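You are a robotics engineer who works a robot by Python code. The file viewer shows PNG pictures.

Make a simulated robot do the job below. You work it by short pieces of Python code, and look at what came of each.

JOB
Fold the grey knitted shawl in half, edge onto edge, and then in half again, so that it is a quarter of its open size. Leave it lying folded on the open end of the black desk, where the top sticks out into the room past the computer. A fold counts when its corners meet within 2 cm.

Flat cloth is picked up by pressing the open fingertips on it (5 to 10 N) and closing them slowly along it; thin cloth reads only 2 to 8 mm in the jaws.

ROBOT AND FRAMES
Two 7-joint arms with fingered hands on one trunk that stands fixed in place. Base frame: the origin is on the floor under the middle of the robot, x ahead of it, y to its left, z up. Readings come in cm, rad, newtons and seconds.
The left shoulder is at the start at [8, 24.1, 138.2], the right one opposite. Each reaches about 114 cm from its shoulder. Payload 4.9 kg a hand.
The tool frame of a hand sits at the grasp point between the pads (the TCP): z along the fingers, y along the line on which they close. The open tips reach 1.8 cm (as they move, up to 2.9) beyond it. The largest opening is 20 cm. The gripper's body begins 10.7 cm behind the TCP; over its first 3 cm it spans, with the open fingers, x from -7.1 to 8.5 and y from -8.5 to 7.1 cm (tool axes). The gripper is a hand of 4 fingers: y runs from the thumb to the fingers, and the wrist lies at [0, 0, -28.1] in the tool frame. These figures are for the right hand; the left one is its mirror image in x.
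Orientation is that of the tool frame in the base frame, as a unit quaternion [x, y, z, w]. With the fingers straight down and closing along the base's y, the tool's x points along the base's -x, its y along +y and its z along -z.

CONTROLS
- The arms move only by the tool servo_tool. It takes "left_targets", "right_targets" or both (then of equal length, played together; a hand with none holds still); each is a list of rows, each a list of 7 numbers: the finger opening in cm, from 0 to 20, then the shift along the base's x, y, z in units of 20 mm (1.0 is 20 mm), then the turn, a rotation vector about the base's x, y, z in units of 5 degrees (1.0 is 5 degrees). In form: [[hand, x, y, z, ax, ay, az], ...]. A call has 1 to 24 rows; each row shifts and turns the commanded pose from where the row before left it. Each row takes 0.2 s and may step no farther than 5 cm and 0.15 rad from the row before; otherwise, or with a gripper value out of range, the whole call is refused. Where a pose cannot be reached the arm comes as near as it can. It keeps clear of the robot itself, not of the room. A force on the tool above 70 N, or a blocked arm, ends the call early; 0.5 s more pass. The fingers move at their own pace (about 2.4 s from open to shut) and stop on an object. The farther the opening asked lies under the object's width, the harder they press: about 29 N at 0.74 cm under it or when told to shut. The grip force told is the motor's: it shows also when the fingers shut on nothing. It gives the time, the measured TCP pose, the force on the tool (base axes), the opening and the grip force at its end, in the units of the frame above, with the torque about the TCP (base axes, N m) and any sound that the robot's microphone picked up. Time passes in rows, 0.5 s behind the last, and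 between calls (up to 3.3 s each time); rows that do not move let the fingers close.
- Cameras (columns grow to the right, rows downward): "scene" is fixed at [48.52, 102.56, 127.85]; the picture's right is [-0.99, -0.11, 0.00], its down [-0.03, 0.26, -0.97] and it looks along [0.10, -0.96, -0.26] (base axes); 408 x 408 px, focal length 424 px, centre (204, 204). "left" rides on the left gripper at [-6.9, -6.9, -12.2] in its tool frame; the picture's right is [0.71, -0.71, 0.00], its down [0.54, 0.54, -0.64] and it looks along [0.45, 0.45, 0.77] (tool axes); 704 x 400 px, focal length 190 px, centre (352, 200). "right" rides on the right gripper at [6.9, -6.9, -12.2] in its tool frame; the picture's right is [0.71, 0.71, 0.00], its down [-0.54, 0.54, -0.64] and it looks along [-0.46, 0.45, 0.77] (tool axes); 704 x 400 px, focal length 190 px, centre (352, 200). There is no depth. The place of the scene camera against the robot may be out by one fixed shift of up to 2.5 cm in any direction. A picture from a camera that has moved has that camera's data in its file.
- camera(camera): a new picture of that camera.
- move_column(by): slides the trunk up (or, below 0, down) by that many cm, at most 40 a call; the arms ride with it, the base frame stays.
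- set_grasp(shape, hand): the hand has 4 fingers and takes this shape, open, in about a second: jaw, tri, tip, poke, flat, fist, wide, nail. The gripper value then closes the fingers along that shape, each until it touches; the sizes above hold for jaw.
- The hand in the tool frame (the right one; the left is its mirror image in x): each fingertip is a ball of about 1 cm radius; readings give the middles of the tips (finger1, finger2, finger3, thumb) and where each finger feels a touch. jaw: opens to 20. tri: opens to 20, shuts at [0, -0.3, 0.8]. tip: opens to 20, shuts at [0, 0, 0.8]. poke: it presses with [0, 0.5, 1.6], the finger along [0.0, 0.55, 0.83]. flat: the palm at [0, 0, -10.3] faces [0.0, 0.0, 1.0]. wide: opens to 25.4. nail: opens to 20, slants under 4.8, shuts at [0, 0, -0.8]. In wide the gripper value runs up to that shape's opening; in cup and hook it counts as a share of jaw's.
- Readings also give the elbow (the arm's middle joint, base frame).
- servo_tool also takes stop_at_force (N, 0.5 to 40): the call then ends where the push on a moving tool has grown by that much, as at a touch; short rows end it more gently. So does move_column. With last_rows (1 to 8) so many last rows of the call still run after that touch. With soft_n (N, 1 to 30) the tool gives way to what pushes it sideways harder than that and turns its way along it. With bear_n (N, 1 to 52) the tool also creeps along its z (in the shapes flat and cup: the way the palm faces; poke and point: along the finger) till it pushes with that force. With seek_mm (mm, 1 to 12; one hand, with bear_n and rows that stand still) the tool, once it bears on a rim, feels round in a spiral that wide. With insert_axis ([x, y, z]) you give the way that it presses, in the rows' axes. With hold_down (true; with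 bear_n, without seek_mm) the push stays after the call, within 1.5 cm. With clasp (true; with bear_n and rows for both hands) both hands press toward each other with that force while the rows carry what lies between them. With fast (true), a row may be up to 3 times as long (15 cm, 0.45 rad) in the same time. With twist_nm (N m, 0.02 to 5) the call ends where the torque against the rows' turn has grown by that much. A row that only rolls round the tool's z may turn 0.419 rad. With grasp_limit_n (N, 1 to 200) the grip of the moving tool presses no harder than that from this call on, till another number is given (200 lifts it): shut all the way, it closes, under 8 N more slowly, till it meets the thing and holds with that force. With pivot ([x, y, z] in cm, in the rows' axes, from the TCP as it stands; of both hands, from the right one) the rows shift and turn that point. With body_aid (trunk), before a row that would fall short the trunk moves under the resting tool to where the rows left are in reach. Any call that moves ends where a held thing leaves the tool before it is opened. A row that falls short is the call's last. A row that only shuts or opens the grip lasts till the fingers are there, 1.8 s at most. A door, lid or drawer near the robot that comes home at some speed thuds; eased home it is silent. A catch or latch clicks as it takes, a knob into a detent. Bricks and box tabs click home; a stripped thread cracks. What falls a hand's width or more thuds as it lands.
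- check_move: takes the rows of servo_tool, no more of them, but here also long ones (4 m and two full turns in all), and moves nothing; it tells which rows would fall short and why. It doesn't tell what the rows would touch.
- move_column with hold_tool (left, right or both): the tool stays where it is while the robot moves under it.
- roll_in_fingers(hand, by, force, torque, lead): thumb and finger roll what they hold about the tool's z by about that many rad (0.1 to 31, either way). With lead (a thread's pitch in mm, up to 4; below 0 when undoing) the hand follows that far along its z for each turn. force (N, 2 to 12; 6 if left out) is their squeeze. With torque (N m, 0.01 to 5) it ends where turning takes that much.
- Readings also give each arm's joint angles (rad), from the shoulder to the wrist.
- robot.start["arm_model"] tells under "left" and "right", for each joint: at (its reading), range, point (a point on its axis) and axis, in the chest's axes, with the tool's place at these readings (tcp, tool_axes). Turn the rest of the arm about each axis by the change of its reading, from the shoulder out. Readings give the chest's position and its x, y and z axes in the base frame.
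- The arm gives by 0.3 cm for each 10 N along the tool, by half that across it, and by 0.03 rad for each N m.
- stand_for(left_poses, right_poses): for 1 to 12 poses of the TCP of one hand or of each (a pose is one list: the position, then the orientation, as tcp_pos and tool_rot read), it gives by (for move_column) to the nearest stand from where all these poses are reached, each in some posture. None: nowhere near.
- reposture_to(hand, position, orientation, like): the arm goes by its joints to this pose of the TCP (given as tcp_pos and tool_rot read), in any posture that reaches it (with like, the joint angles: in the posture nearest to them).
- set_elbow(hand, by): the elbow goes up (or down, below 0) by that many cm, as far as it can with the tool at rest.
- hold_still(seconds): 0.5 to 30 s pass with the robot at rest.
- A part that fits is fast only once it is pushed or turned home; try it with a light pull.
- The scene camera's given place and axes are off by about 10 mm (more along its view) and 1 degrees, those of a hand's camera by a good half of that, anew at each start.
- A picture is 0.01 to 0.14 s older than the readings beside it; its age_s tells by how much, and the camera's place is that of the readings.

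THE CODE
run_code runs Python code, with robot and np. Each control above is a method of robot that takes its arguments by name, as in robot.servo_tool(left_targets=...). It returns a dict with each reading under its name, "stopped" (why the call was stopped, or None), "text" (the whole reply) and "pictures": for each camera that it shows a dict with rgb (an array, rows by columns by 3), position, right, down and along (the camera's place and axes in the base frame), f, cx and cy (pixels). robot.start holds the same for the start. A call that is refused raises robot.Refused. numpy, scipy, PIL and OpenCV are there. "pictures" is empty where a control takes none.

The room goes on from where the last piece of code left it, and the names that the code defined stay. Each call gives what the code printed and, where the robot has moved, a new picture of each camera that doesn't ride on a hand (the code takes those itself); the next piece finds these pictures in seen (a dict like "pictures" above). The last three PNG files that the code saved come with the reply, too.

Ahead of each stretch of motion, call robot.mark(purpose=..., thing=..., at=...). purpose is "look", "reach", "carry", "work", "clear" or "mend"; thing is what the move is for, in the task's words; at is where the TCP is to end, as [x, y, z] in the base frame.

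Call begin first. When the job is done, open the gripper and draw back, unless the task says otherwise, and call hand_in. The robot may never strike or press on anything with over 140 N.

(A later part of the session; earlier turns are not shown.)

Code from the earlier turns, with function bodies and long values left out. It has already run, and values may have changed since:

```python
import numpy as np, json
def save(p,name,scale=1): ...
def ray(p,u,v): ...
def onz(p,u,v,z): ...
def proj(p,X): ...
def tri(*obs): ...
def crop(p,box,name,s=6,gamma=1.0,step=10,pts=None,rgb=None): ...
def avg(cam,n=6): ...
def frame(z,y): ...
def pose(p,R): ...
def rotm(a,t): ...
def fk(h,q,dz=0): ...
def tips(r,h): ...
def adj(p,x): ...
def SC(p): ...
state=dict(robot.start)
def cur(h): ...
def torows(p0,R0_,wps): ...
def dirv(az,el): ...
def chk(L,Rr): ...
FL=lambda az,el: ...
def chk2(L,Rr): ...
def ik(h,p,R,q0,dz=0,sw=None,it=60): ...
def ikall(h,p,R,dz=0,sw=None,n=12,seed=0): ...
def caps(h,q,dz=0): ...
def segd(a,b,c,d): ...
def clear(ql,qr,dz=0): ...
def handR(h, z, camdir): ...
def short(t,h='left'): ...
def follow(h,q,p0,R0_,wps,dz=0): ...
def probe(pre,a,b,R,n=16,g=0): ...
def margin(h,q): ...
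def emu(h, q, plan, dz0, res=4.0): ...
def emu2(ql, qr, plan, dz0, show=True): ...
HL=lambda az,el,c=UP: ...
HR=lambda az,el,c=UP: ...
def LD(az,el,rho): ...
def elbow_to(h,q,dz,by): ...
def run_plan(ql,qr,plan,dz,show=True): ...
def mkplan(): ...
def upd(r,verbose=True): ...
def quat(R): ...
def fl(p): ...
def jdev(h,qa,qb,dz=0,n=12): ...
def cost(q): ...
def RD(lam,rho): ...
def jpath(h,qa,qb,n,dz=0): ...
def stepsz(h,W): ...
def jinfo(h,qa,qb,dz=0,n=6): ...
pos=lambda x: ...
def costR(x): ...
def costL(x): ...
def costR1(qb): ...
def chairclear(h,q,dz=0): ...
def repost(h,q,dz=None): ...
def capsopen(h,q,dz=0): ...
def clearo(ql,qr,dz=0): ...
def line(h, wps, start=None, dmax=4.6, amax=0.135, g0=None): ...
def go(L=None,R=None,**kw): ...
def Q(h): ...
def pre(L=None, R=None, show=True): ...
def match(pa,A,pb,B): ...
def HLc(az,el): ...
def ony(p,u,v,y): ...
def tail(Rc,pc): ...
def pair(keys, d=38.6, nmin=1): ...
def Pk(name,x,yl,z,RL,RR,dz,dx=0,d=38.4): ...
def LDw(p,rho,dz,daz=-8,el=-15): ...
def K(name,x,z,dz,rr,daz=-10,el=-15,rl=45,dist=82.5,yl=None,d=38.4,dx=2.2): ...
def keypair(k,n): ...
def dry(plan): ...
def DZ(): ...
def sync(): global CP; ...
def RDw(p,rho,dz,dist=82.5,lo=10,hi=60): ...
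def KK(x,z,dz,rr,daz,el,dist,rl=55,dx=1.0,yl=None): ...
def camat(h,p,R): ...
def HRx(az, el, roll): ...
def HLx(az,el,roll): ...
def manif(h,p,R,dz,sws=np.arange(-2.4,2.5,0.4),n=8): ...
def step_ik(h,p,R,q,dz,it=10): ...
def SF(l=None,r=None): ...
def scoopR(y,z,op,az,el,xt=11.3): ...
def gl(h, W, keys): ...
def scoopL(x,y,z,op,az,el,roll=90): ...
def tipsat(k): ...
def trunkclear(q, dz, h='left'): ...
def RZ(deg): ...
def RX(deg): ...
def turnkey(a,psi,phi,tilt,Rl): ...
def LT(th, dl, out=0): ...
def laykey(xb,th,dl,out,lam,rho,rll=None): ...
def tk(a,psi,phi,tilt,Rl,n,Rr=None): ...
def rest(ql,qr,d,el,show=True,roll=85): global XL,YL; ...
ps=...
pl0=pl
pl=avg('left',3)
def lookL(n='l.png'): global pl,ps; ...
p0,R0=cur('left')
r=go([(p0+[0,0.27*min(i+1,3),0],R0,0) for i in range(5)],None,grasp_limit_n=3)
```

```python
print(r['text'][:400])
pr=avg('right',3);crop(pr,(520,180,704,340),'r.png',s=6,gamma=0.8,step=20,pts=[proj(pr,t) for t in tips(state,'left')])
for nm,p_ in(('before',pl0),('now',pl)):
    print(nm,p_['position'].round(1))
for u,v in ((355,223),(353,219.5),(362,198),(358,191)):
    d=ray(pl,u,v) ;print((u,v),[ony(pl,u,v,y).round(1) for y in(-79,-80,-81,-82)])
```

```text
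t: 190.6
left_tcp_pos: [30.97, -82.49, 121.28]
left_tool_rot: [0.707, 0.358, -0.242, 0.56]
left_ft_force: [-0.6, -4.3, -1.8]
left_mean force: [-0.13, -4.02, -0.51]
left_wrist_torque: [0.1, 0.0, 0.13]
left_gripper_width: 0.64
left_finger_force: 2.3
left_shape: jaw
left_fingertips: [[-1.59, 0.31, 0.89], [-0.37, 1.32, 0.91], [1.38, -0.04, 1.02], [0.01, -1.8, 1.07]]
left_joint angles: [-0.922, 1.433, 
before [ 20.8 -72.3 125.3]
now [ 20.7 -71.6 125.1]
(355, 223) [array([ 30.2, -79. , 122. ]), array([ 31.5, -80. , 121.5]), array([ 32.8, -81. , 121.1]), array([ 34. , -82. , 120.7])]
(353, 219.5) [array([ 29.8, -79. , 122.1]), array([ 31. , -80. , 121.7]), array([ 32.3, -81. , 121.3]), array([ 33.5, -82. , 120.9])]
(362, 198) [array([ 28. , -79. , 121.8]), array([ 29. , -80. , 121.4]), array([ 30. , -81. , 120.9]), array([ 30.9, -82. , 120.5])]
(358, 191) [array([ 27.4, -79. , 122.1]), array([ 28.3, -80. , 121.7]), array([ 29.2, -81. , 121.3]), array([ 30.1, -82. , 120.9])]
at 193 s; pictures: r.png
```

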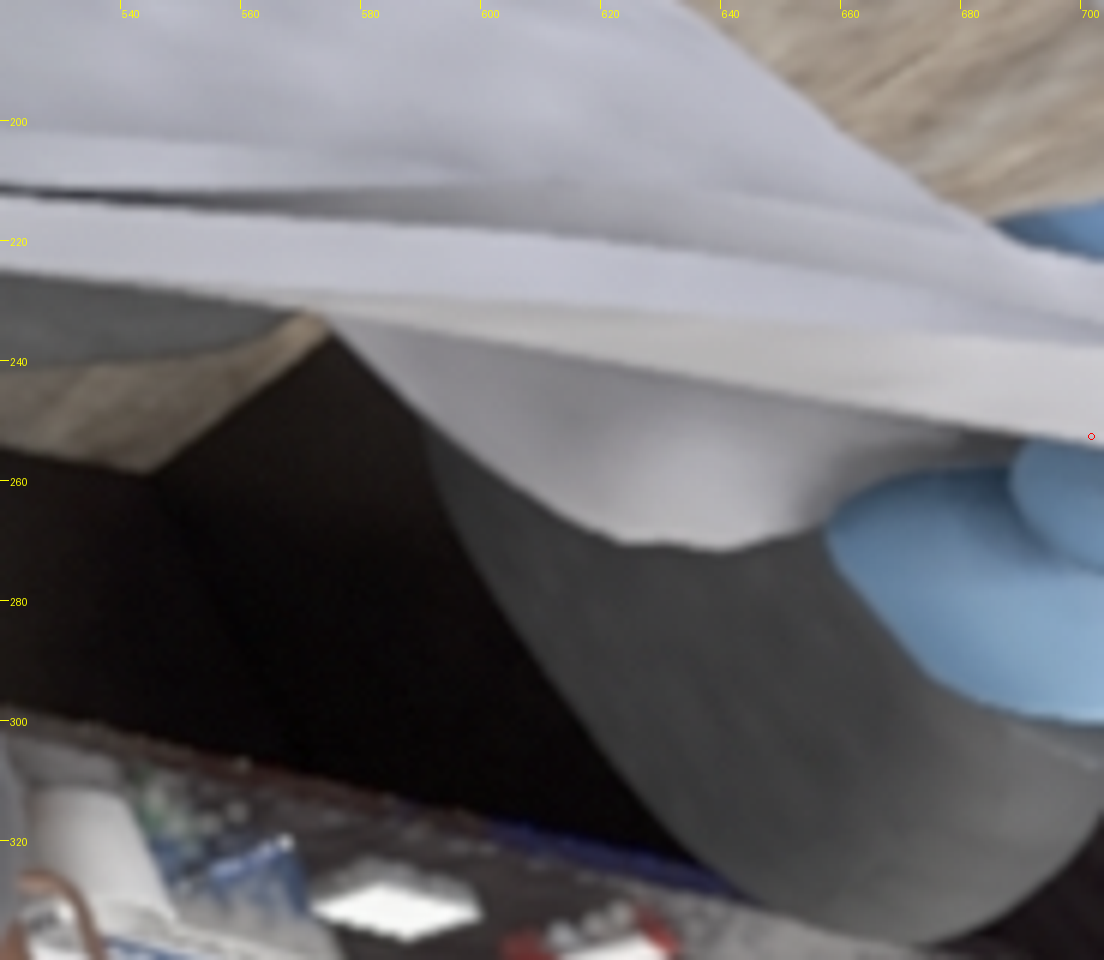

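```python
p0,R0=cur('left')
r=go([(p0+[0,0.36*min(i+1,5),0],R0,0) for i in range(7)],None,grasp_limit_n=3)
print(state['left_wrist_torque'])
lookL()
pr=avg('right',3);crop(pr,(300,40,704,340),'r.png',s=3,gamma=0.8,step=20)
```

```text
t 194.4 stopped None dz 3.7
  left [31.04, -80.51, 121.24] q [-0.86  1.41 -1.6   0.92  0.35 -0.3   2.03] el [33.97, -12.03, 134.22] w 0.63 gf 3.1 F [-0.7, -7.9, 0.0]
  right [27.89, -111.93, 124.18] q [ 1.69  1.52 -1.08  0.8   1.07 -1.63 -1.76] el [6.4, -68.95, 141.05] w 0.7 gf 15.2 F [0.5, 7.9, -2.7]
   ["left joints allow a turn about the tool's z of: [6.283, -3.316]"]
[-0.01, 0.03, 0.14]
[-0.57, -7.3, -0.17] [0.64, 7.07, -1.21] [[-1.63, 0.47, 0.87], [-0.37, 1.32, 0.91], [1.38, -0.04, 1.02], [0.01, -1.8, 1.07]]
at 196 s; pictures: scene, l.png, s.png, r.png
```

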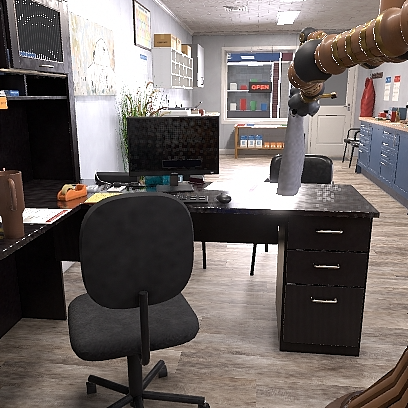

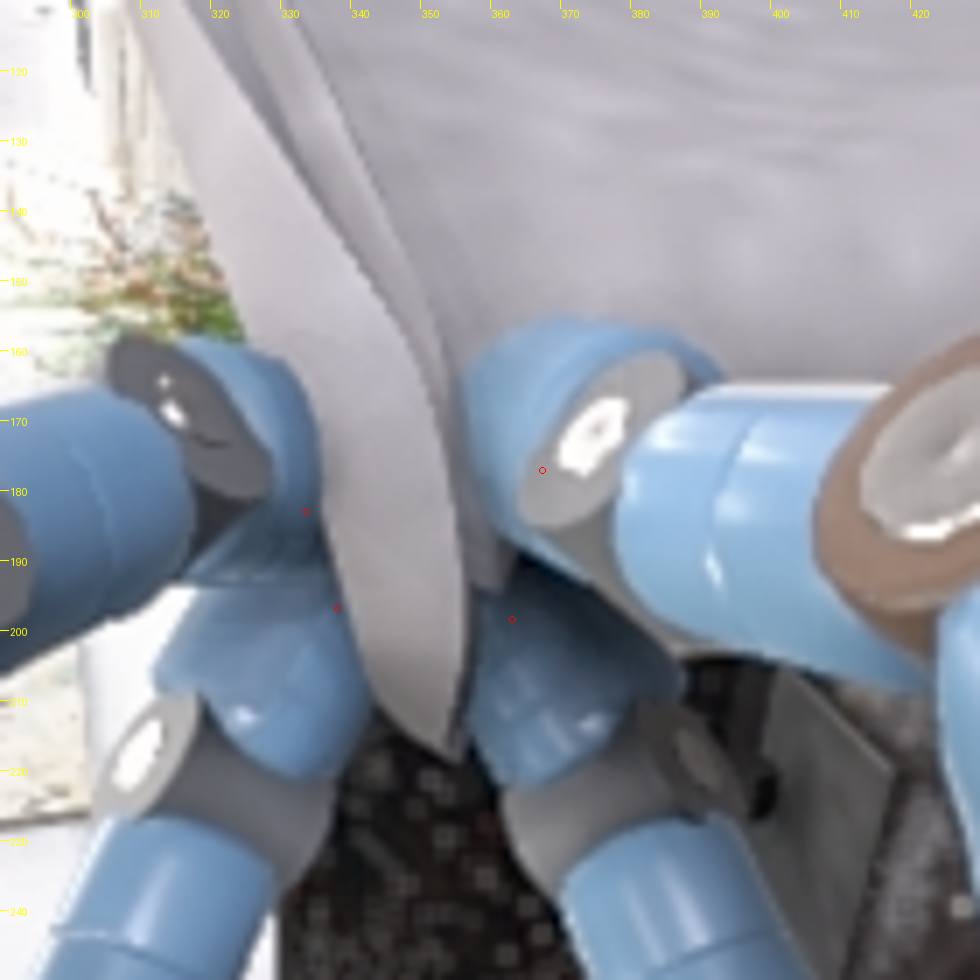

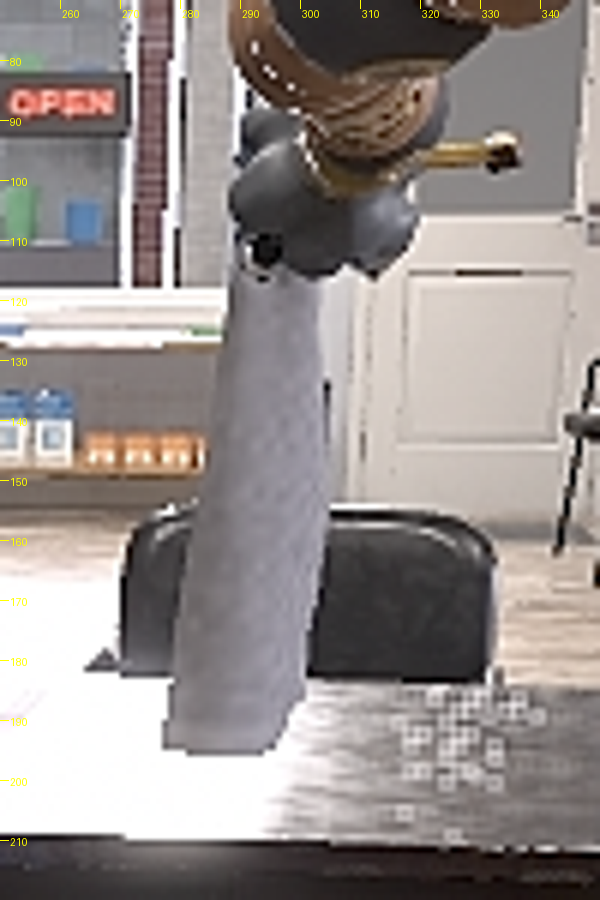

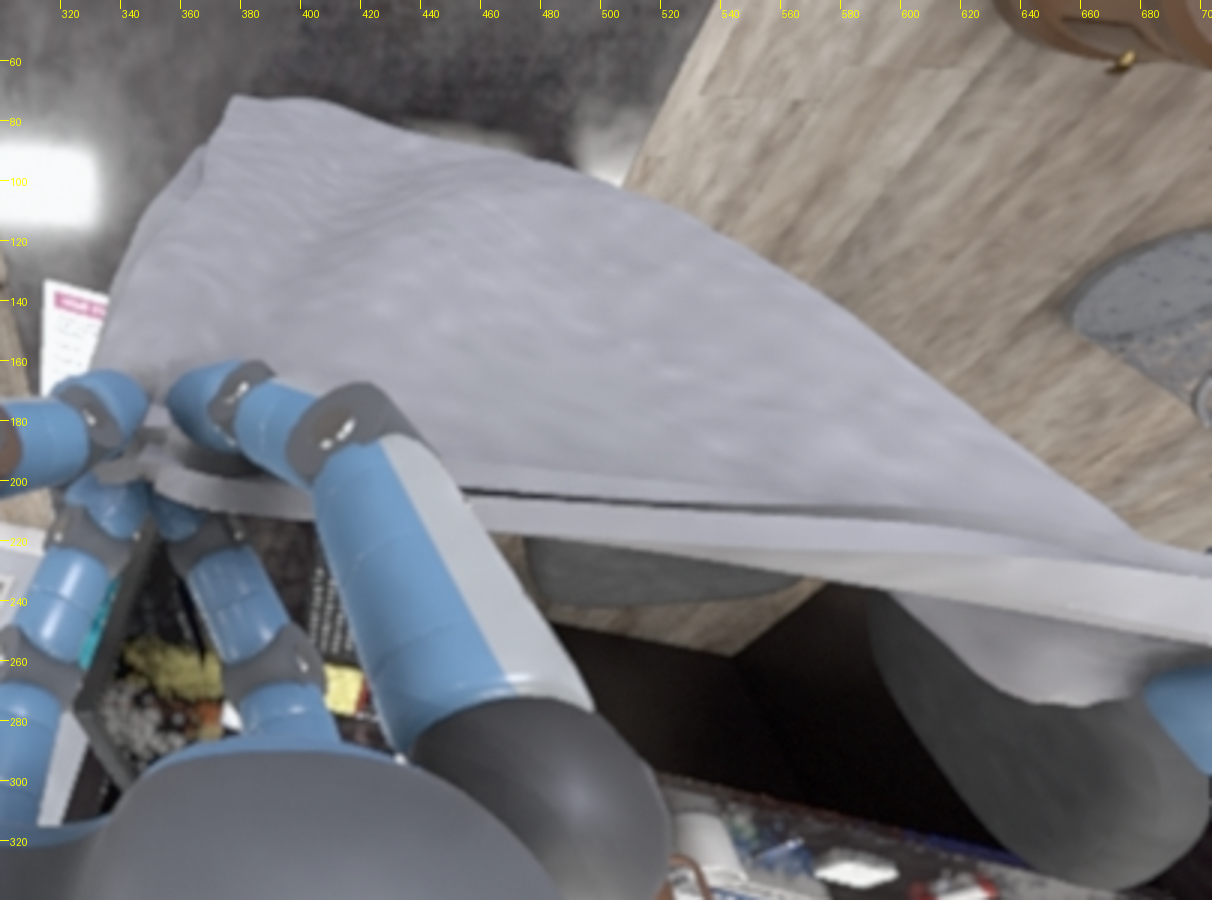

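```python
p0,R0=cur('left')
r=go([(p0,R0,0)]*4,None,grasp_limit_n=1.5)
print(state['left_wrist_torque'])
lookL()
pr=avg('right',3);crop(pr,(300,40,704,340),'r.png',s=3,gamma=0.8,step=20)
```

```text
t 197.1 stopped None dz 3.7
  left [31.05, -80.47, 121.24] q [-0.86  1.41 -1.6   0.92  0.35 -0.3   2.03] el [33.78, -11.95, 134.44] w 0.57 gf 1.7 F [0.7, -5.7, -0.2]
  right [27.88, -111.97, 124.18] q [ 1.69  1.52 -1.08  0.8   1.07 -1.63 -1.76] el [6.4, -68.95, 141.05] w 0.7 gf 14.7 F [0.1, 6.2, -1.4]
   ["left joints allow a turn about the tool's z of: [6.283, -3.316]"]
[0.05, 0.04, 0.09]
[-0.6, -6.77, -0.11] [0.1, 6.6, -1.23] [[-1.63, 0.47, 0.87], [-0.44, 1.22, 1.01], [1.39, -0.22, 0.96], [-0.05, -1.86, 1.01]]
at 198 s; pictures: scene, l.png, s.png, r.png
```

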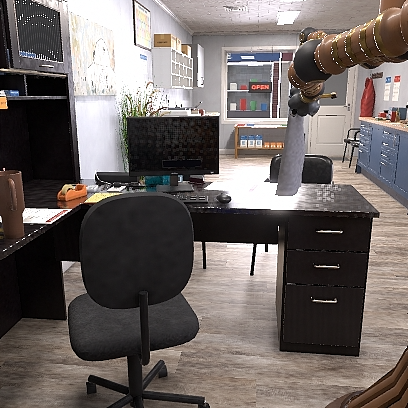

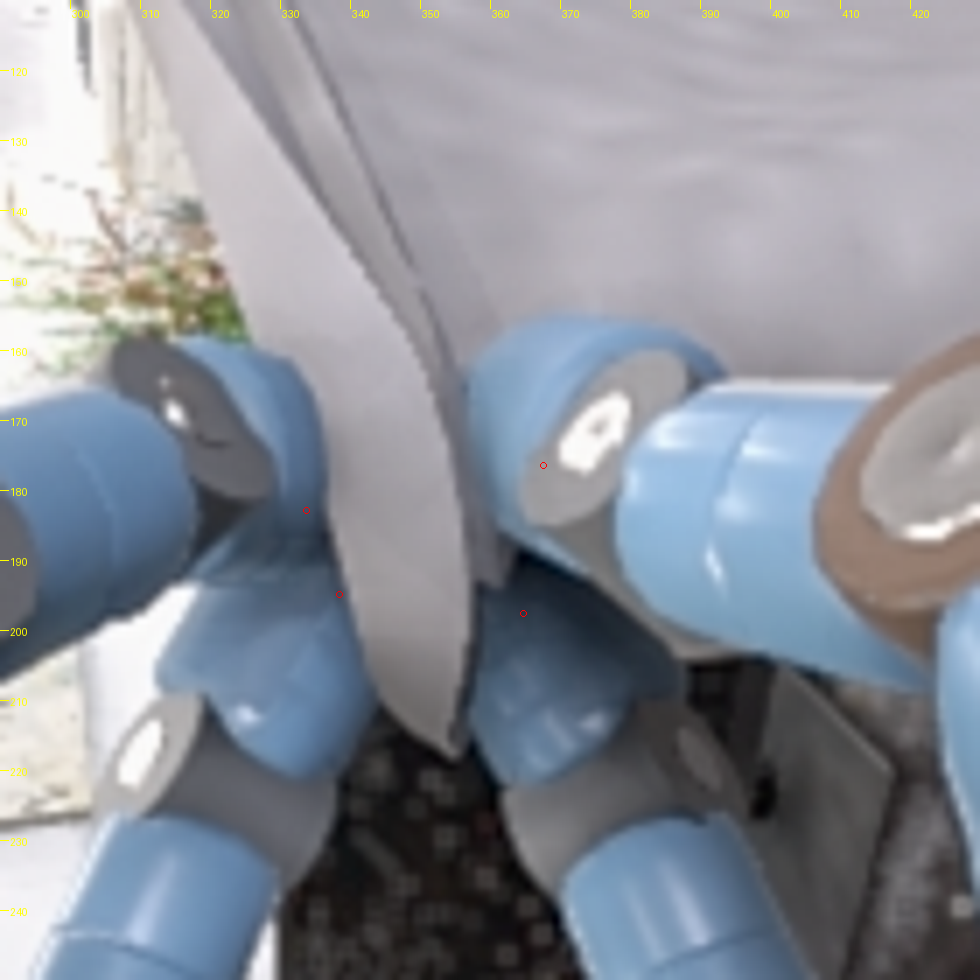

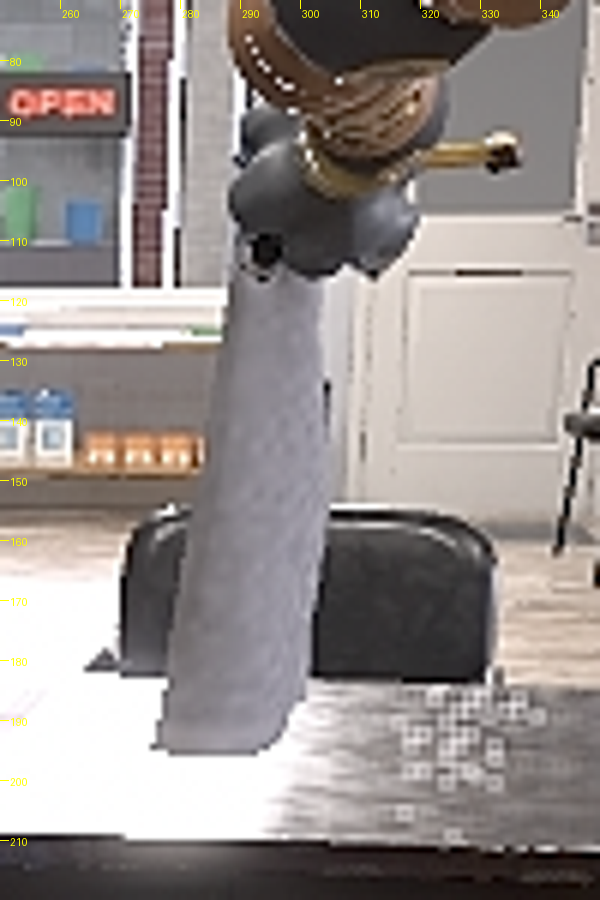

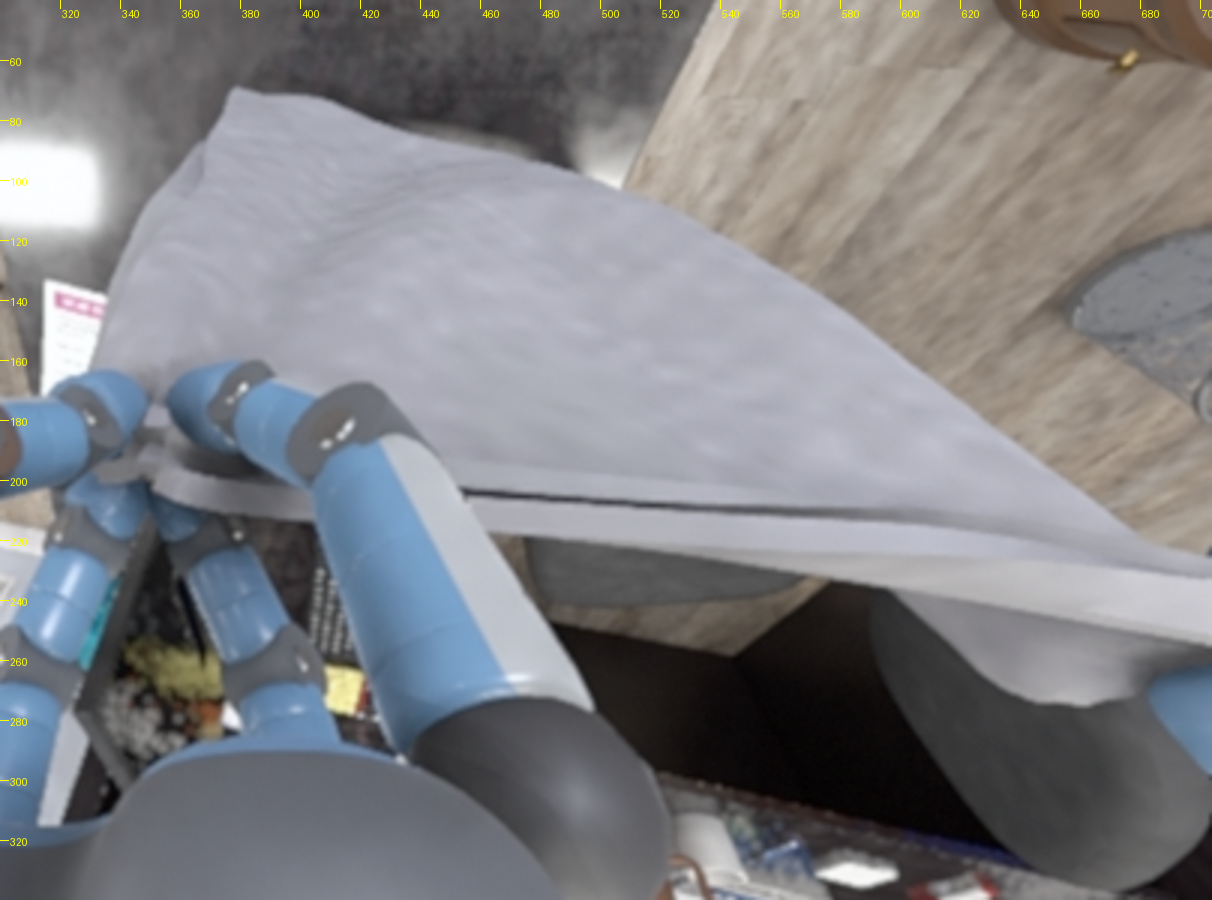

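```python
sync();d0=DZ();ql=Q('left');qr=Q('right');a0,Ra0=cur('left');b0,Rb0=cur('right');print(d0,np.linalg.norm(b0-a0))
def tiltkey(a,tilt,az,d=29.5):
    return np.array(a)+d*dirv(az,tilt)
for (ax,ay,az_),azp,rho in (((33,-74,120),-84,0),((36,-73,118),-80,-10),((36,-70,116),-78,-10)):
    a=np.array([ax,ay,az_],float)
    plan=[('t1',(a0+a)/2,HLx(-85,-25,55),tiltkey((a0+a)/2,38,-88,30),RD(38,rho/2),d0),
      ('t2',a,HLx(azp-3,-33,0),tiltkey(a,70,azp),RD(55,rho),d0),
      ('p1',a,HLx(azp-3,0,0),tiltkey(a,70,azp),RD(55,rho),d0),
      ('p2',a,HLx(azp-3,38,0),tiltkey(a,70,azp),RD(55,rho),d0),
      ('b1',[28,-79,121],HLx(-86,5,0),tiltkey([28,-79,121],36,-88,33),RD(42,-8),d0),
      ('b2',[20,-85,120],HLx(-94,-18,0),tiltkey([20,-85,120],4,-90,33),RD(24,-8),d0),
      ('b3',[10,-85.5,119],HLx(-102,-18,0),tiltkey([10,-85.5,119],4,-90,33),RD(24,-12),d0)]
    print(a,plan[1][3]);run_plan(ql,qr,plan,d0)
```

```text
3.7099999999999795 31.795321982958438
[ 33. -74. 120.] [ 34.05 -84.03 147.72]
t1      L [-0.8  1.4 -1.6  1.   0.8 -0.5  2.2] e0.0 (0.72, 2) [ 36. -11. 135.] | R [ 1.8  1.5 -1.   1.6  0.8 -1.8 -1.3] e0.1 (0.03, 1) [  0. -69. 140.] 13.1 ('cam', 'up')
t2      L [-0.8  1.3 -1.3  1.1  0.9 -0.8  2.8] e0.0 (0.25, 7) [ 37. -10. 131.] | R [ 1.8  1.7 -1.1  2.   0.9 -2.  -0.9] e4.3 (0.03, 1) [  0. -68. 149.] 11.0 ('cam', 'palm')
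p1      L [-0.8  0.9 -1.   1.2  0.1 -0.2  3. ] e0.0 (0.03, 7) [ 32.  -5. 115.] | R [ 1.8  1.7 -1.1  2.   0.9 -2.  -0.9] e4.3 (0.03, 1) [  0. -68. 149.] 12.4 ('cam', 'palm')
p2      L [-1.3  1.1 -0.1  0.1 -0.1  1.1  2.6] e1.4 (0.03, 4) [ 20. -16. 124.] | R [ 1.8  1.7 -1.1  2.   0.9 -2.  -0.9] e4.3 (0.03, 1) [  0. -68. 149.] 8.9 ('up', 'sh')
b1      L [-1.3  1.2 -0.2  0.1 -0.2  0.5  2.8] e5.9 (0.03, 4) [ 18. -19. 130.] | R [ 1.8  1.5 -1.   1.5  0.7 -1.8 -1.6] e3.5 (0.03, 1) [  1. -69. 139.] 2.5 ('up', 'sh')
b2      L [-1.2  1.7 -2.4  0.7  2.5  0.1  2.2] e5.8 (0.03, 3) [ 22. -19. 143.] | R [ 1.7  1.5 -1.   0.7  0.7 -1.5 -1.9] e0.0 (0.06, 1) [  7. -70. 138.] 0.0 ('up', 'sh')
b3      L [-1.2  1.6 -2.2  0.6  2.3  0.   2.2] e0.0 (0.19, 3) [ 20. -20. 139.] | R [ 1.8  1.4 -1.   0.8  0.7 -1.5 -2. ] e0.0 (0.06, 1) [  1. -69. 137.] -0.6 ('fo', 'sh')
[ 36. -73. 118.] [ 37.75 -82.94 145.72]
t1      L [-0.8  1.4 -1.6  1.   0.8 -0.5  2.2] e0.0 (0.73, 2) [ 37. -10. 135.] | R [ 1.8  1.6 -1.1  1.5  0.9 -1.8 -1.3] e0.0 (0.05, 1) [  1. -69. 143.] 13.2 ('cam', 'up')
t2      L [-0.7  1.3 -1.3  1.1  0.8 -0.8  2.8] e0.0 (0.18, 7) [ 38.  -9. 129.] | R [ 1.8  1.8 -1.3  2.   1.  -2.  -0.9] e0.3 (0.03, 1) [  1. -67. 154.] 9.6 ('cam', 'palm')
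p1      L [-0.8  0.8 -0.9  1.2 -0.  -0.2  3. ] e0.0 (0.03, 7) [ 31.  -4. 113.] | R [ 1.8  1.8 -1.3  2.   1.  -2.  -0.9] e0.3 (0.03, 1) [  1. -67. 154.] 11.0 ('cam', 'palm')
p2      L [-1.2  1.1  0.   0.1 -0.2  1.1  2.6] e1.9 (0.03, 4) [ 21. -16. 123.] | R [ 1.8  1.8 -1.3  2.   1.  -2.  -0.9] e0.3 (0.03, 1) [  1. -67. 154.] 10.3 ('up', 'sh')
b1      L [-1.3  1.2 -0.1  0.1 -0.3  0.5  2.8] e5.9 (0.03, 4) [ 19. -19. 130.] | R [ 1.8  1.5 -1.   1.5  0.7 -1.8 -1.5] e0.9 (0.03, 1) [  0. -69. 141.] 2.7 ('up', 'sh')
b2      L [-1.2  1.7 -2.4  0.7  2.5  0.1  2.2] e5.8 (0.03, 3) [ 22. -19. 143.] | R [ 1.7  1.5 -1.1  0.7  0.8 -1.5 -1.9] e0.0 (0.04, 1) [  7. -70. 139.] 0.0 ('up', 'sh')
b3      L [-1.2  1.6 -2.2  0.6  2.3  0.   2.2] e0.0 (0.19, 3) [ 20. -20. 139.] | R [ 1.8  1.5 -1.1  0.8  0.8 -1.5 -2. ] e0.0 (0.05, 1) [  1. -69. 138.] -0.6 ('fo', 'sh')
[ 36. -70. 116.] [ 38.1  -79.87 143.72]
t1      L [-0.7  1.4 -1.5  1.1  0.7 -0.5  2.2] e0.0 (0.75, 2) [ 38.  -9. 134.] | R [ 1.8  1.6 -1.1  1.6  0.9 -1.8 -1.3] e0.0 (0.04, 1) [  1. -69. 142.] 13.4 ('cam', 'up')
t2      L [-0.7  1.2 -1.2  1.2  0.6 -0.8  2.9] e0.0 (0.11, 7) [ 38.  -6. 126.] | R [ 1.8  1.9 -1.3  2.1  1.  -2.  -0.8] e0.5 (0.03, 1) [  1. -67. 155.] 9.6 ('cam', 'palm')
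p1      L [-0.8  0.8 -0.8  1.3 -0.1 -0.3  3. ] e0.0 (0.03, 7) [ 30.  -1. 110.] | R [ 1.8  1.9 -1.3  2.1  1.  -2.  -0.8] e0.1 (0.03, 1) [  1. -67. 155.] 11.0 ('cam', 'palm')
p2      L [-1.3  1.   0.1  0.2 -0.3  1.1  2.5] e0.2 (0.03, 7) [ 21. -14. 119.] | R [ 1.8  1.9 -1.3  2.1  1.  -2.  -0.8] e0.1 (0.03, 1) [  1. -67. 155.] 13.6 ('up', 'sh')
b1      L [-1.3  1.2 -0.   0.1 -0.4  0.5  2.8] e5.9 (0.03, 4) [ 19. -19. 130.] | R [ 1.8  1.5 -1.   1.5  0.7 -1.8 -1.5] e1.5 (0.03, 1) [  1. -69. 140.] 2.8 ('up', 'sh')
b2      L [-1.2  1.7 -2.4  0.7  2.5  0.1  2.2] e5.8 (0.03, 3) [ 22. -19. 143.] | R [ 1.7  1.5 -1.   0.7  0.8 -1.5 -1.9] e0.0 (0.05, 1) [  7. -70. 139.] 0.0 ('up', 'sh')
b3      L [-1.2  1.6 -2.2  0.6  2.3  0.   2.2] e0.0 (0.19, 3) [ 20. -20. 139.] | R [ 1.8  1.5 -1.1  0.8  0.8 -1.5 -2. ] e0.0 (0.06, 1) [  1. -69. 138.] -0.6 ('fo', 'sh')
at 198 s; pictures: none, as the robot has not moved
```

```python
for (ax,ay,az_),azp,rho,lam in (((36,-71,126),-80,-12,60),((38,-69,123),-78,-12,62),((33,-72,128),-84,-15,58)):
    a=np.array([ax,ay,az_],float)
    plan=[('t1',(a0+a)/2,HLx(-85,-25,55),tiltkey((a0+a)/2,38,-86,30),RD(40,rho/2),d0),
      ('t2',a,HLx(azp-3,-30,0),tiltkey(a,70,azp),RD(lam,rho),d0),
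      ('p1',a,HLx(azp-3,0,0),tiltkey(a,70,azp),RD(lam,rho),d0),
      ('p2',a,HLx(azp-3,40,0),tiltkey(a,70,azp),RD(lam,rho),d0),
      ('b1',[30,-77,124],HLx(-84,5,0),tiltkey([30,-77,124],36,-86,33),RD(44,-10),d0),
      ('b2',[20,-84.5,121],HLx(-94,-18,0),tiltkey([20,-84.5,121],4,-90,33),RD(24,-8),d0),
      ('b3',[10,-85.5,119],HLx(-102,-18,0),tiltkey([10,-85.5,119],4,-90,33),RD(24,-12),d0)]
    print(a,plan[1][3]);run_plan(ql,qr,plan,d0)
    print(chk2([(k[1],k[2],0) for k in plan],[(k[3],k[4],0) for k in plan]))
```

```text
[ 36. -71. 126.] [ 37.75 -80.94 153.72]
t1      L [-0.7  1.5 -1.6  1.1  0.8 -0.5  2.2] e0.0 (0.68, 2) [ 38. -10. 137.] | R [ 1.8  1.6 -1.1  1.5  0.9 -1.8 -1.3] e0.0 (0.07, 1) [  2. -69. 145.] 12.8 ('cam', 'up')
t2      L [-0.7  1.3 -1.2  1.3  0.8 -0.8  2.9] e0.1 (0.12, 7) [ 40.  -7. 132.] | R [ 1.8  2.  -1.2  2.   1.  -2.  -0.9] e0.8 (0.03, 1) [  1. -64. 161.] 9.4 ('cam', 'palm')
p1      L [-0.7  0.9 -0.9  1.3  0.1 -0.4  3. ] e0.0 (0.03, 7) [ 34.  -3. 116.] | R [ 1.8  2.  -1.2  2.   1.  -2.  -0.9] e0.8 (0.03, 1) [  1. -64. 161.] 10.7 ('cam', 'palm')
p2      L [-1.2  0.8 -0.   0.7 -0.2  0.8  2.7] e0.0 (0.03, 7) [ 20. -11. 115.] | R [ 1.8  2.  -1.2  2.   1.  -2.  -0.9] e0.8 (0.03, 1) [  1. -64. 161.] 17.6 ('up', 'sh')
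b1      L [-1.   0.9 -0.7  1.1 -0.1 -0.2  3. ] e0.0 (0.03, 7) [ 26.  -8. 115.] | R [ 1.8  1.6 -1.1  1.5  0.8 -1.8 -1.4] e0.9 (0.03, 1) [  1. -69. 146.] 17.1 ('fo', 'sh')
b2      L [-1.1  1.3 -1.3  0.7  0.8 -0.3  2.7] e0.0 (0.03, 7) [ 26. -17. 131.] | R [ 1.7  1.5 -1.2  0.8  0.9 -1.5 -1.9] e0.0 (0.03, 1) [  5. -70. 141.] 6.4 ('cam', 'fo')
b3      L [-1.2  1.3 -1.4  0.6  1.2 -0.3  2.5] e0.0 (0.33, 7) [ 21. -18. 131.] | R [ 1.8  1.5 -1.2  0.8  0.9 -1.5 -1.9] e0.0 (0.03, 1) [  0. -69. 139.] 3.4 ('fo', 'sh')
every row is in reach
[ 38. -69. 123.] [ 40.1  -78.87 150.72]
t1      L [-0.7  1.5 -1.6  1.1  0.8 -0.5  2.2] e0.0 (0.7, 2) [ 39.  -9. 136.] | R [ 1.8  1.6 -1.1  1.6  0.9 -1.9 -1.3] e0.0 (0.07, 1) [  2. -69. 145.] 13.0 ('cam', 'up')
t2      L [-0.6  1.3 -1.2  1.3  0.7 -0.9  2.9] e0.0 (0.1, 7) [ 41.  -5. 129.] | R [ 1.8  2.  -1.3  2.1  1.  -2.  -0.8] e0.0 (0.03, 6) [  3. -65. 161.] 8.9 ('cam', 'palm')
p1      L [-0.7  0.9 -0.9  1.4  0.  -0.4  3. ] e0.0 (0.03, 7) [ 34.  -1. 113.] | R [ 1.8  2.  -1.3  2.1  1.  -2.  -0.8] e0.0 (0.03, 6) [  3. -65. 161.] 10.2 ('cam', 'palm')
p2      L [-1.2  0.8  0.   0.7 -0.2  0.8  2.6] e0.0 (0.03, 7) [ 20. -10. 113.] | R [ 1.8  2.  -1.3  2.1  1.  -2.  -0.8] e0.0 (0.03, 6) [  3. -65. 161.] 17.8 ('cam', 'palm')
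b1      L [-1.   0.9 -0.7  1.1 -0.1 -0.2  3. ] e0.0 (0.03, 7) [ 26.  -8. 115.] | R [ 1.8  1.6 -1.1  1.5  0.8 -1.8 -1.4] e0.0 (0.03, 1) [  1. -69. 146.] 17.1 ('fo', 'sh')
b2      L [-1.1  1.3 -1.3  0.7  0.8 -0.3  2.7] e0.0 (0.03, 7) [ 26. -17. 131.] | R [ 1.7  1.5 -1.2  0.8  0.9 -1.5 -1.9] e0.0 (0.03, 1) [  5. -70. 141.] 6.4 ('cam', 'fo')
b3      L [-1.2  1.3 -1.4  0.6  1.2 -0.3  2.5] e0.0 (0.33, 7) [ 21. -18. 131.] | R [ 1.8  1.5 -1.2  0.8  0.9 -1.5 -1.9] e0.0 (0.03, 1) [  0. -69. 139.] 3.4 ('fo', 'sh')
every row is in reach
[ 33. -72. 128.] [ 34.05 -82.03 155.72]
t1      L [-0.8  1.5 -1.5  1.1  0.8 -0.6  2.2] e0.0 (0.67, 2) [ 38. -10. 137.] | R [ 1.8  1.6 -1.1  1.5  0.9 -1.9 -1.4] e0.0 (0.06, 1) [  1. -69. 146.] 12.6 ('cam', 'up')
t2      L [-0.7  1.4 -1.2  1.2  0.9 -0.8  2.8] e0.0 (0.18, 7) [ 40.  -8. 134.] | R [ 1.8  2.1 -1.2  1.9  1.1 -2.  -1. ] e3.6 (0.03, 1) [  2. -63. 163.] 10.6 ('cam', 'palm')
p1      L [-0.7  1.  -1.   1.3  0.2 -0.4  3. ] e0.0 (0.03, 7) [ 36.  -4. 118.] | R [ 1.8  2.1 -1.2  1.9  1.1 -2.  -1. ] e3.6 (0.03, 1) [  2. -63. 163.] 11.9 ('cam', 'palm')
p2      L [-1.2  0.9 -0.1  0.7 -0.1  0.7  2.7] e0.0 (0.03, 7) [ 21. -11. 115.] | R [ 1.8  2.1 -1.2  1.9  1.1 -2.  -1. ] e3.6 (0.03, 1) [  2. -63. 163.] 17.6 ('up', 'sh')
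b1      L [-1.   0.9 -0.6  1.1 -0.1 -0.2  2.9] e0.0 (0.05, 7) [ 26.  -8. 114.] | R [ 1.8  1.6 -1.1  1.5  0.8 -1.8 -1.5] e3.1 (0.03, 1) [  1. -69. 145.] 17.1 ('fo', 'sh')
b2      L [-1.1  1.3 -1.2  0.7  0.8 -0.3  2.7] e0.0 (0.05, 7) [ 26. -17. 131.] | R [ 1.7  1.5 -1.1  0.8  0.9 -1.5 -1.9] e0.0 (0.04, 1) [  6. -70. 140.] 6.1 ('cam', 'fo')
b3      L [-1.2  1.3 -1.3  0.6  1.1 -0.3  2.4] e0.0 (0.35, 7) [ 21. -18. 131.] | R [ 1.8  1.5 -1.2  0.8  0.9 -1.5 -2. ] e0.0 (0.04, 1) [  1. -69. 139.] 3.5 ('fo', 'sh')
right hand would fall short: row 2, 3, 4, 5 (row 2: joint 1, 6 at its end (1 is at the shoulder); short by 7.0 cm and 0.122 rad; another posture of the arm reaches the last pose; with body_aid the robot looks for a place from which the rows are in reach)
at 198 s; pictures: scene
```

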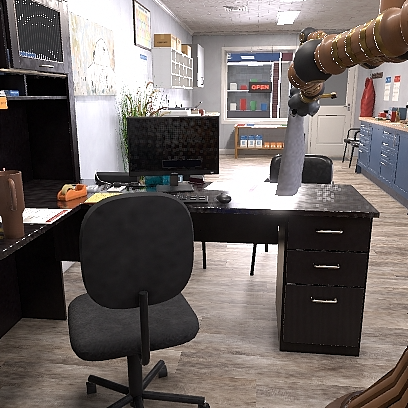

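```python
aP=np.array([38,-69,123.])
keys=[(a0+[0.3,0.1,0.1],dirv(-94,9),HLx(-87,-17,80),RD(17,2),2),((a0+aP)/2,dirv(-86,38),HLx(-85,-25,50),RD(40,-6),8),(aP+[-0.3,-0.5,0],dirv(-79,66),HLx(-81,-30,6),RD(60,-12),8),(aP,dirv(-78,69),HLx(-81,-30,0),RD(62,-12),2)]
L,R=pair(keys,d=29.3)
print(stepsz('left',L),stepsz('right',R));t=chk2(L,R);print(t)
if 'short' not in t:
    robot.mark(purpose='mend',thing='left grip on the corner of the grey shawl',at=fl(aP))
    r=go(L,R,grasp_limit_n=15)
    robot.hold_still(seconds=1.5)
    ps=SC(avg('scene',3));crop(ps,(200,10,360,200),'s.png',s=6,gamma=0.8)
    pl=avg('left',2);pr=avg('right',2)
    crop(pl,(0,0,704,400),'l.png',s=2,gamma=0.8,step=50)
    crop(pr,(0,0,704,400),'r.png',s=2,gamma=0.8,step=50)
```

```text
[1.02 0.1 ] [2.87 0.05]
every row is in reach
t 202.9 stopped None dz 2.8
  left [37.89, -68.95, 123.02] q [-0.67  1.18 -1.06  1.32  0.63 -0.93  2.79] el [38.6, -4.91, 125.74] w 0.54 gf 15.2 F [0.3, 0.3, 0.3]
  right [40.17, -79.1, 150.38] q [ 1.79  1.96 -1.25  2.08  0.98 -2.02 -0.86] el [2.59, -64.69, 158.91] w 0.63 gf 15.5 F [0.6, 0.1, -2.4]
   ["left joints allow a turn about the tool's z of: [4.712, -1.396]", "right joints allow a turn about the tool's z of: [3.84, -1.047]"]
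at 205 s; pictures: scene, s.png, l.png, r.png
```

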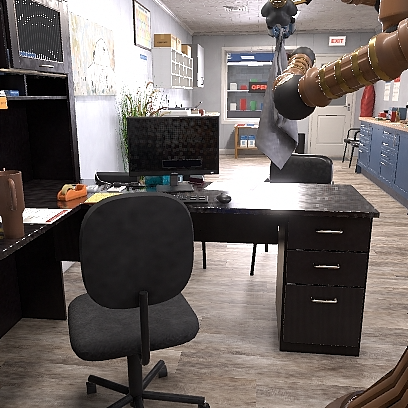

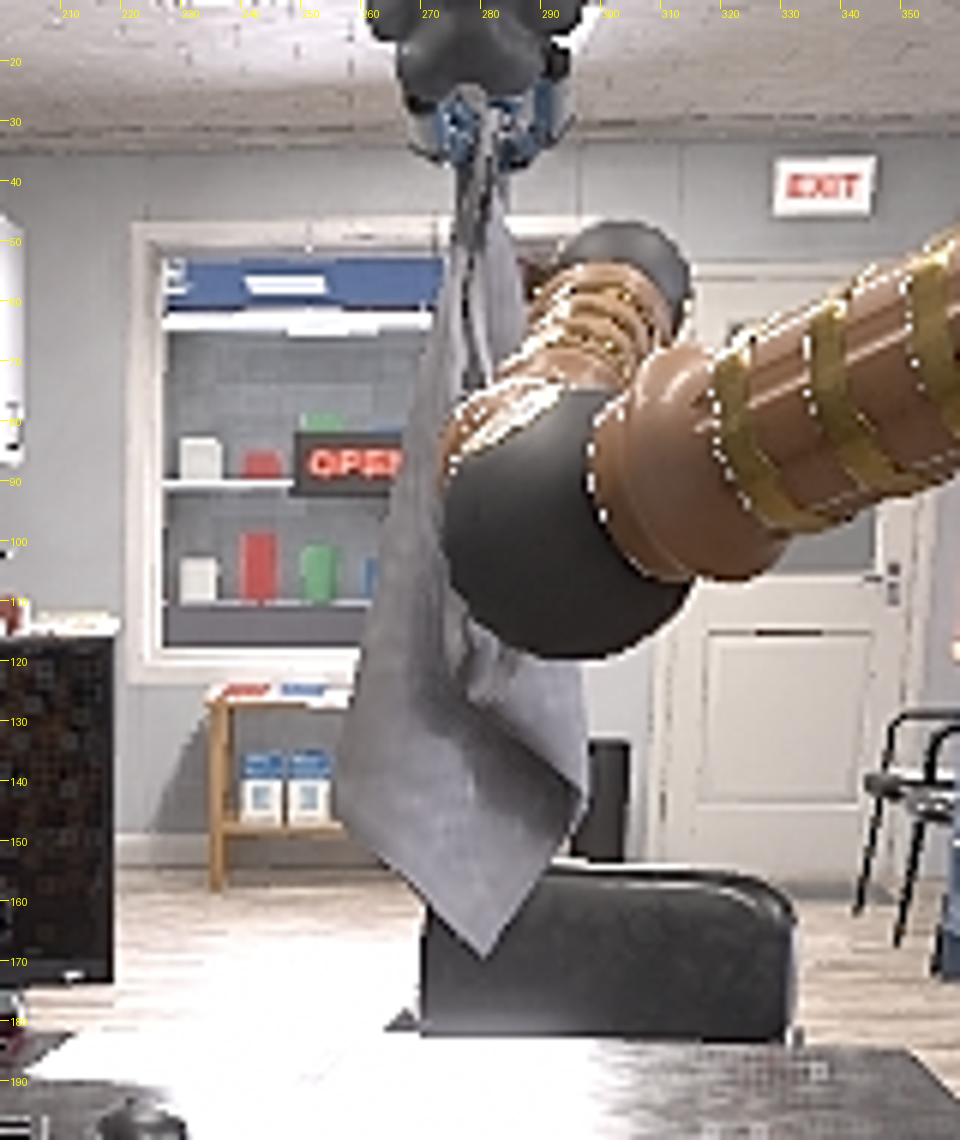

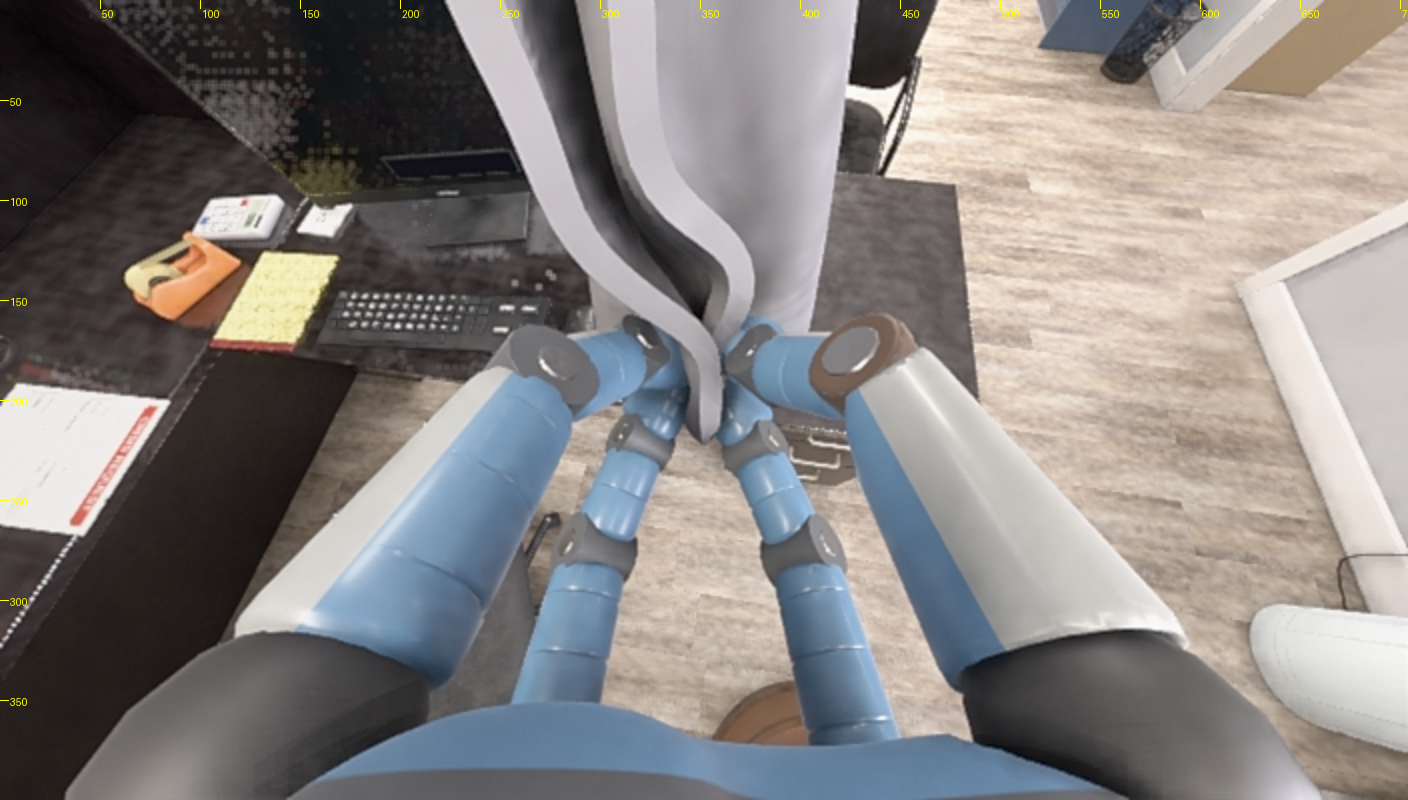

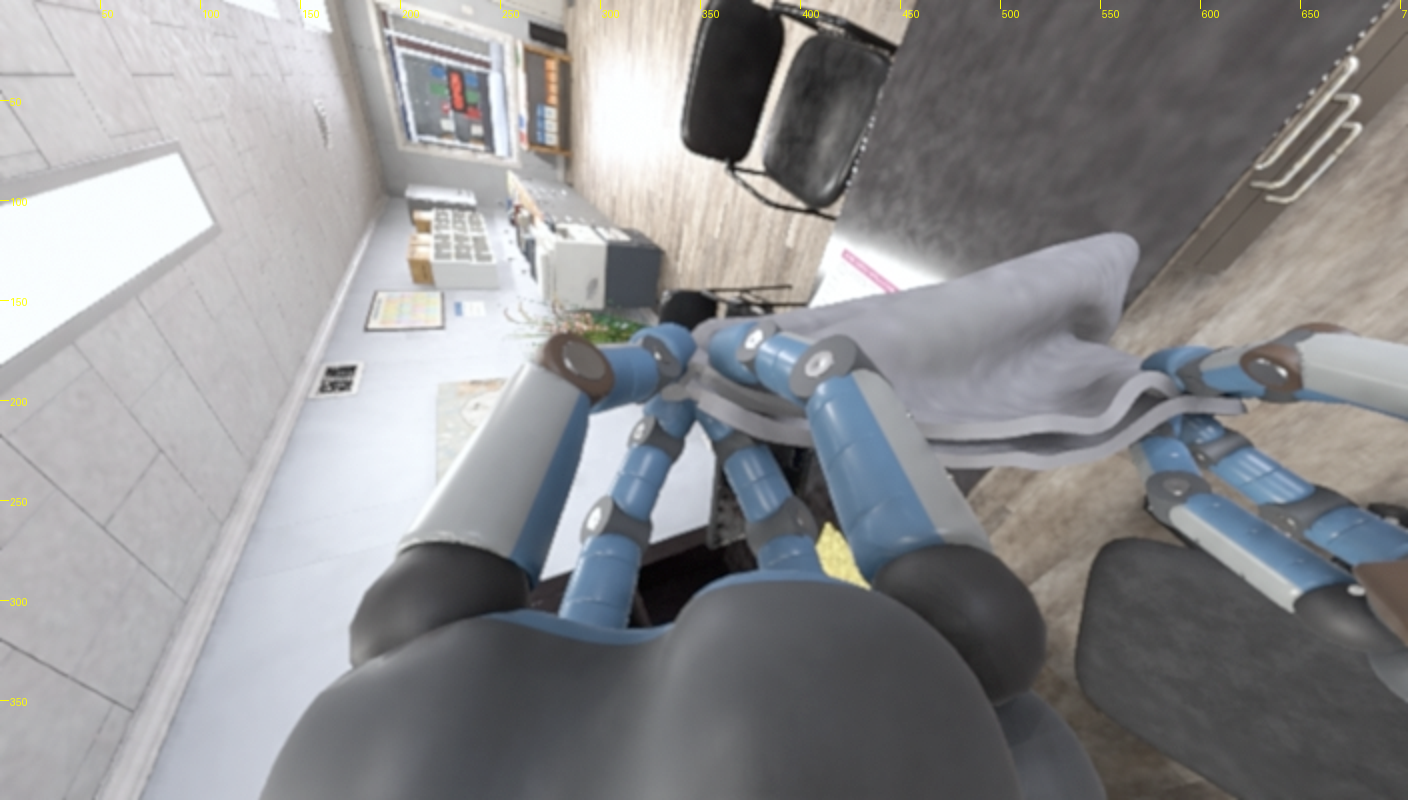

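```python
sync();p0,R0=cur('left')
e=dirv(-78,69)
L=[(p0-0.6*e,R0,0),(p0-1.2*e,R0,0)]+[(p0-1.2*e,R0,6)]*4
r=go(L,None)
robot.hold_still(seconds=1.0)
def look3():
    global ps,pl,pr
    ps=SC(avg('scene',3));crop(ps,(220,40,340,180),'s.png',s=7,gamma=0.8)
    pl=avg('left',3);pr=avg('right',3)
    crop(pl,(200,0,504,320),'l.png',s=3,gamma=0.8,step=20,pts=[proj(pl,t) for t in tips(state,'left')])
    crop(pr,(440,100,704,300),'r.png',s=5,gamma=0.8,step=20,pts=[proj(pr,t) for t in tips(state,'left')])
    print(tips(state,'left'))
look3()
```

```text
t 206.5 stopped None dz 2.0
  left [37.92, -68.43, 121.91] q [-0.68  1.14 -1.01  1.33  0.6  -0.96  2.76] el [38.29, -4.75, 123.41] w 5.97 gf 0.1 F [0.1, 0.3, -0.1]
  right [40.2, -79.09, 150.41] q [ 1.79  1.96 -1.24  2.07  0.99 -2.02 -0.87] el [3.05, -64.97, 158.23] w 0.63 gf 14.9 F [0.1, -0.3, -2.1]
   ["left joints allow a turn about the tool's z of: [4.887, -1.396]"]
[[ 41.07 -70.1  124.01]
 [ 40.6  -67.25 119.14]
 [ 35.03 -68.15 119.06]
 [ 35.42 -71.   123.92]]
at 208 s; pictures: scene, s.png, l.png, r.png
```

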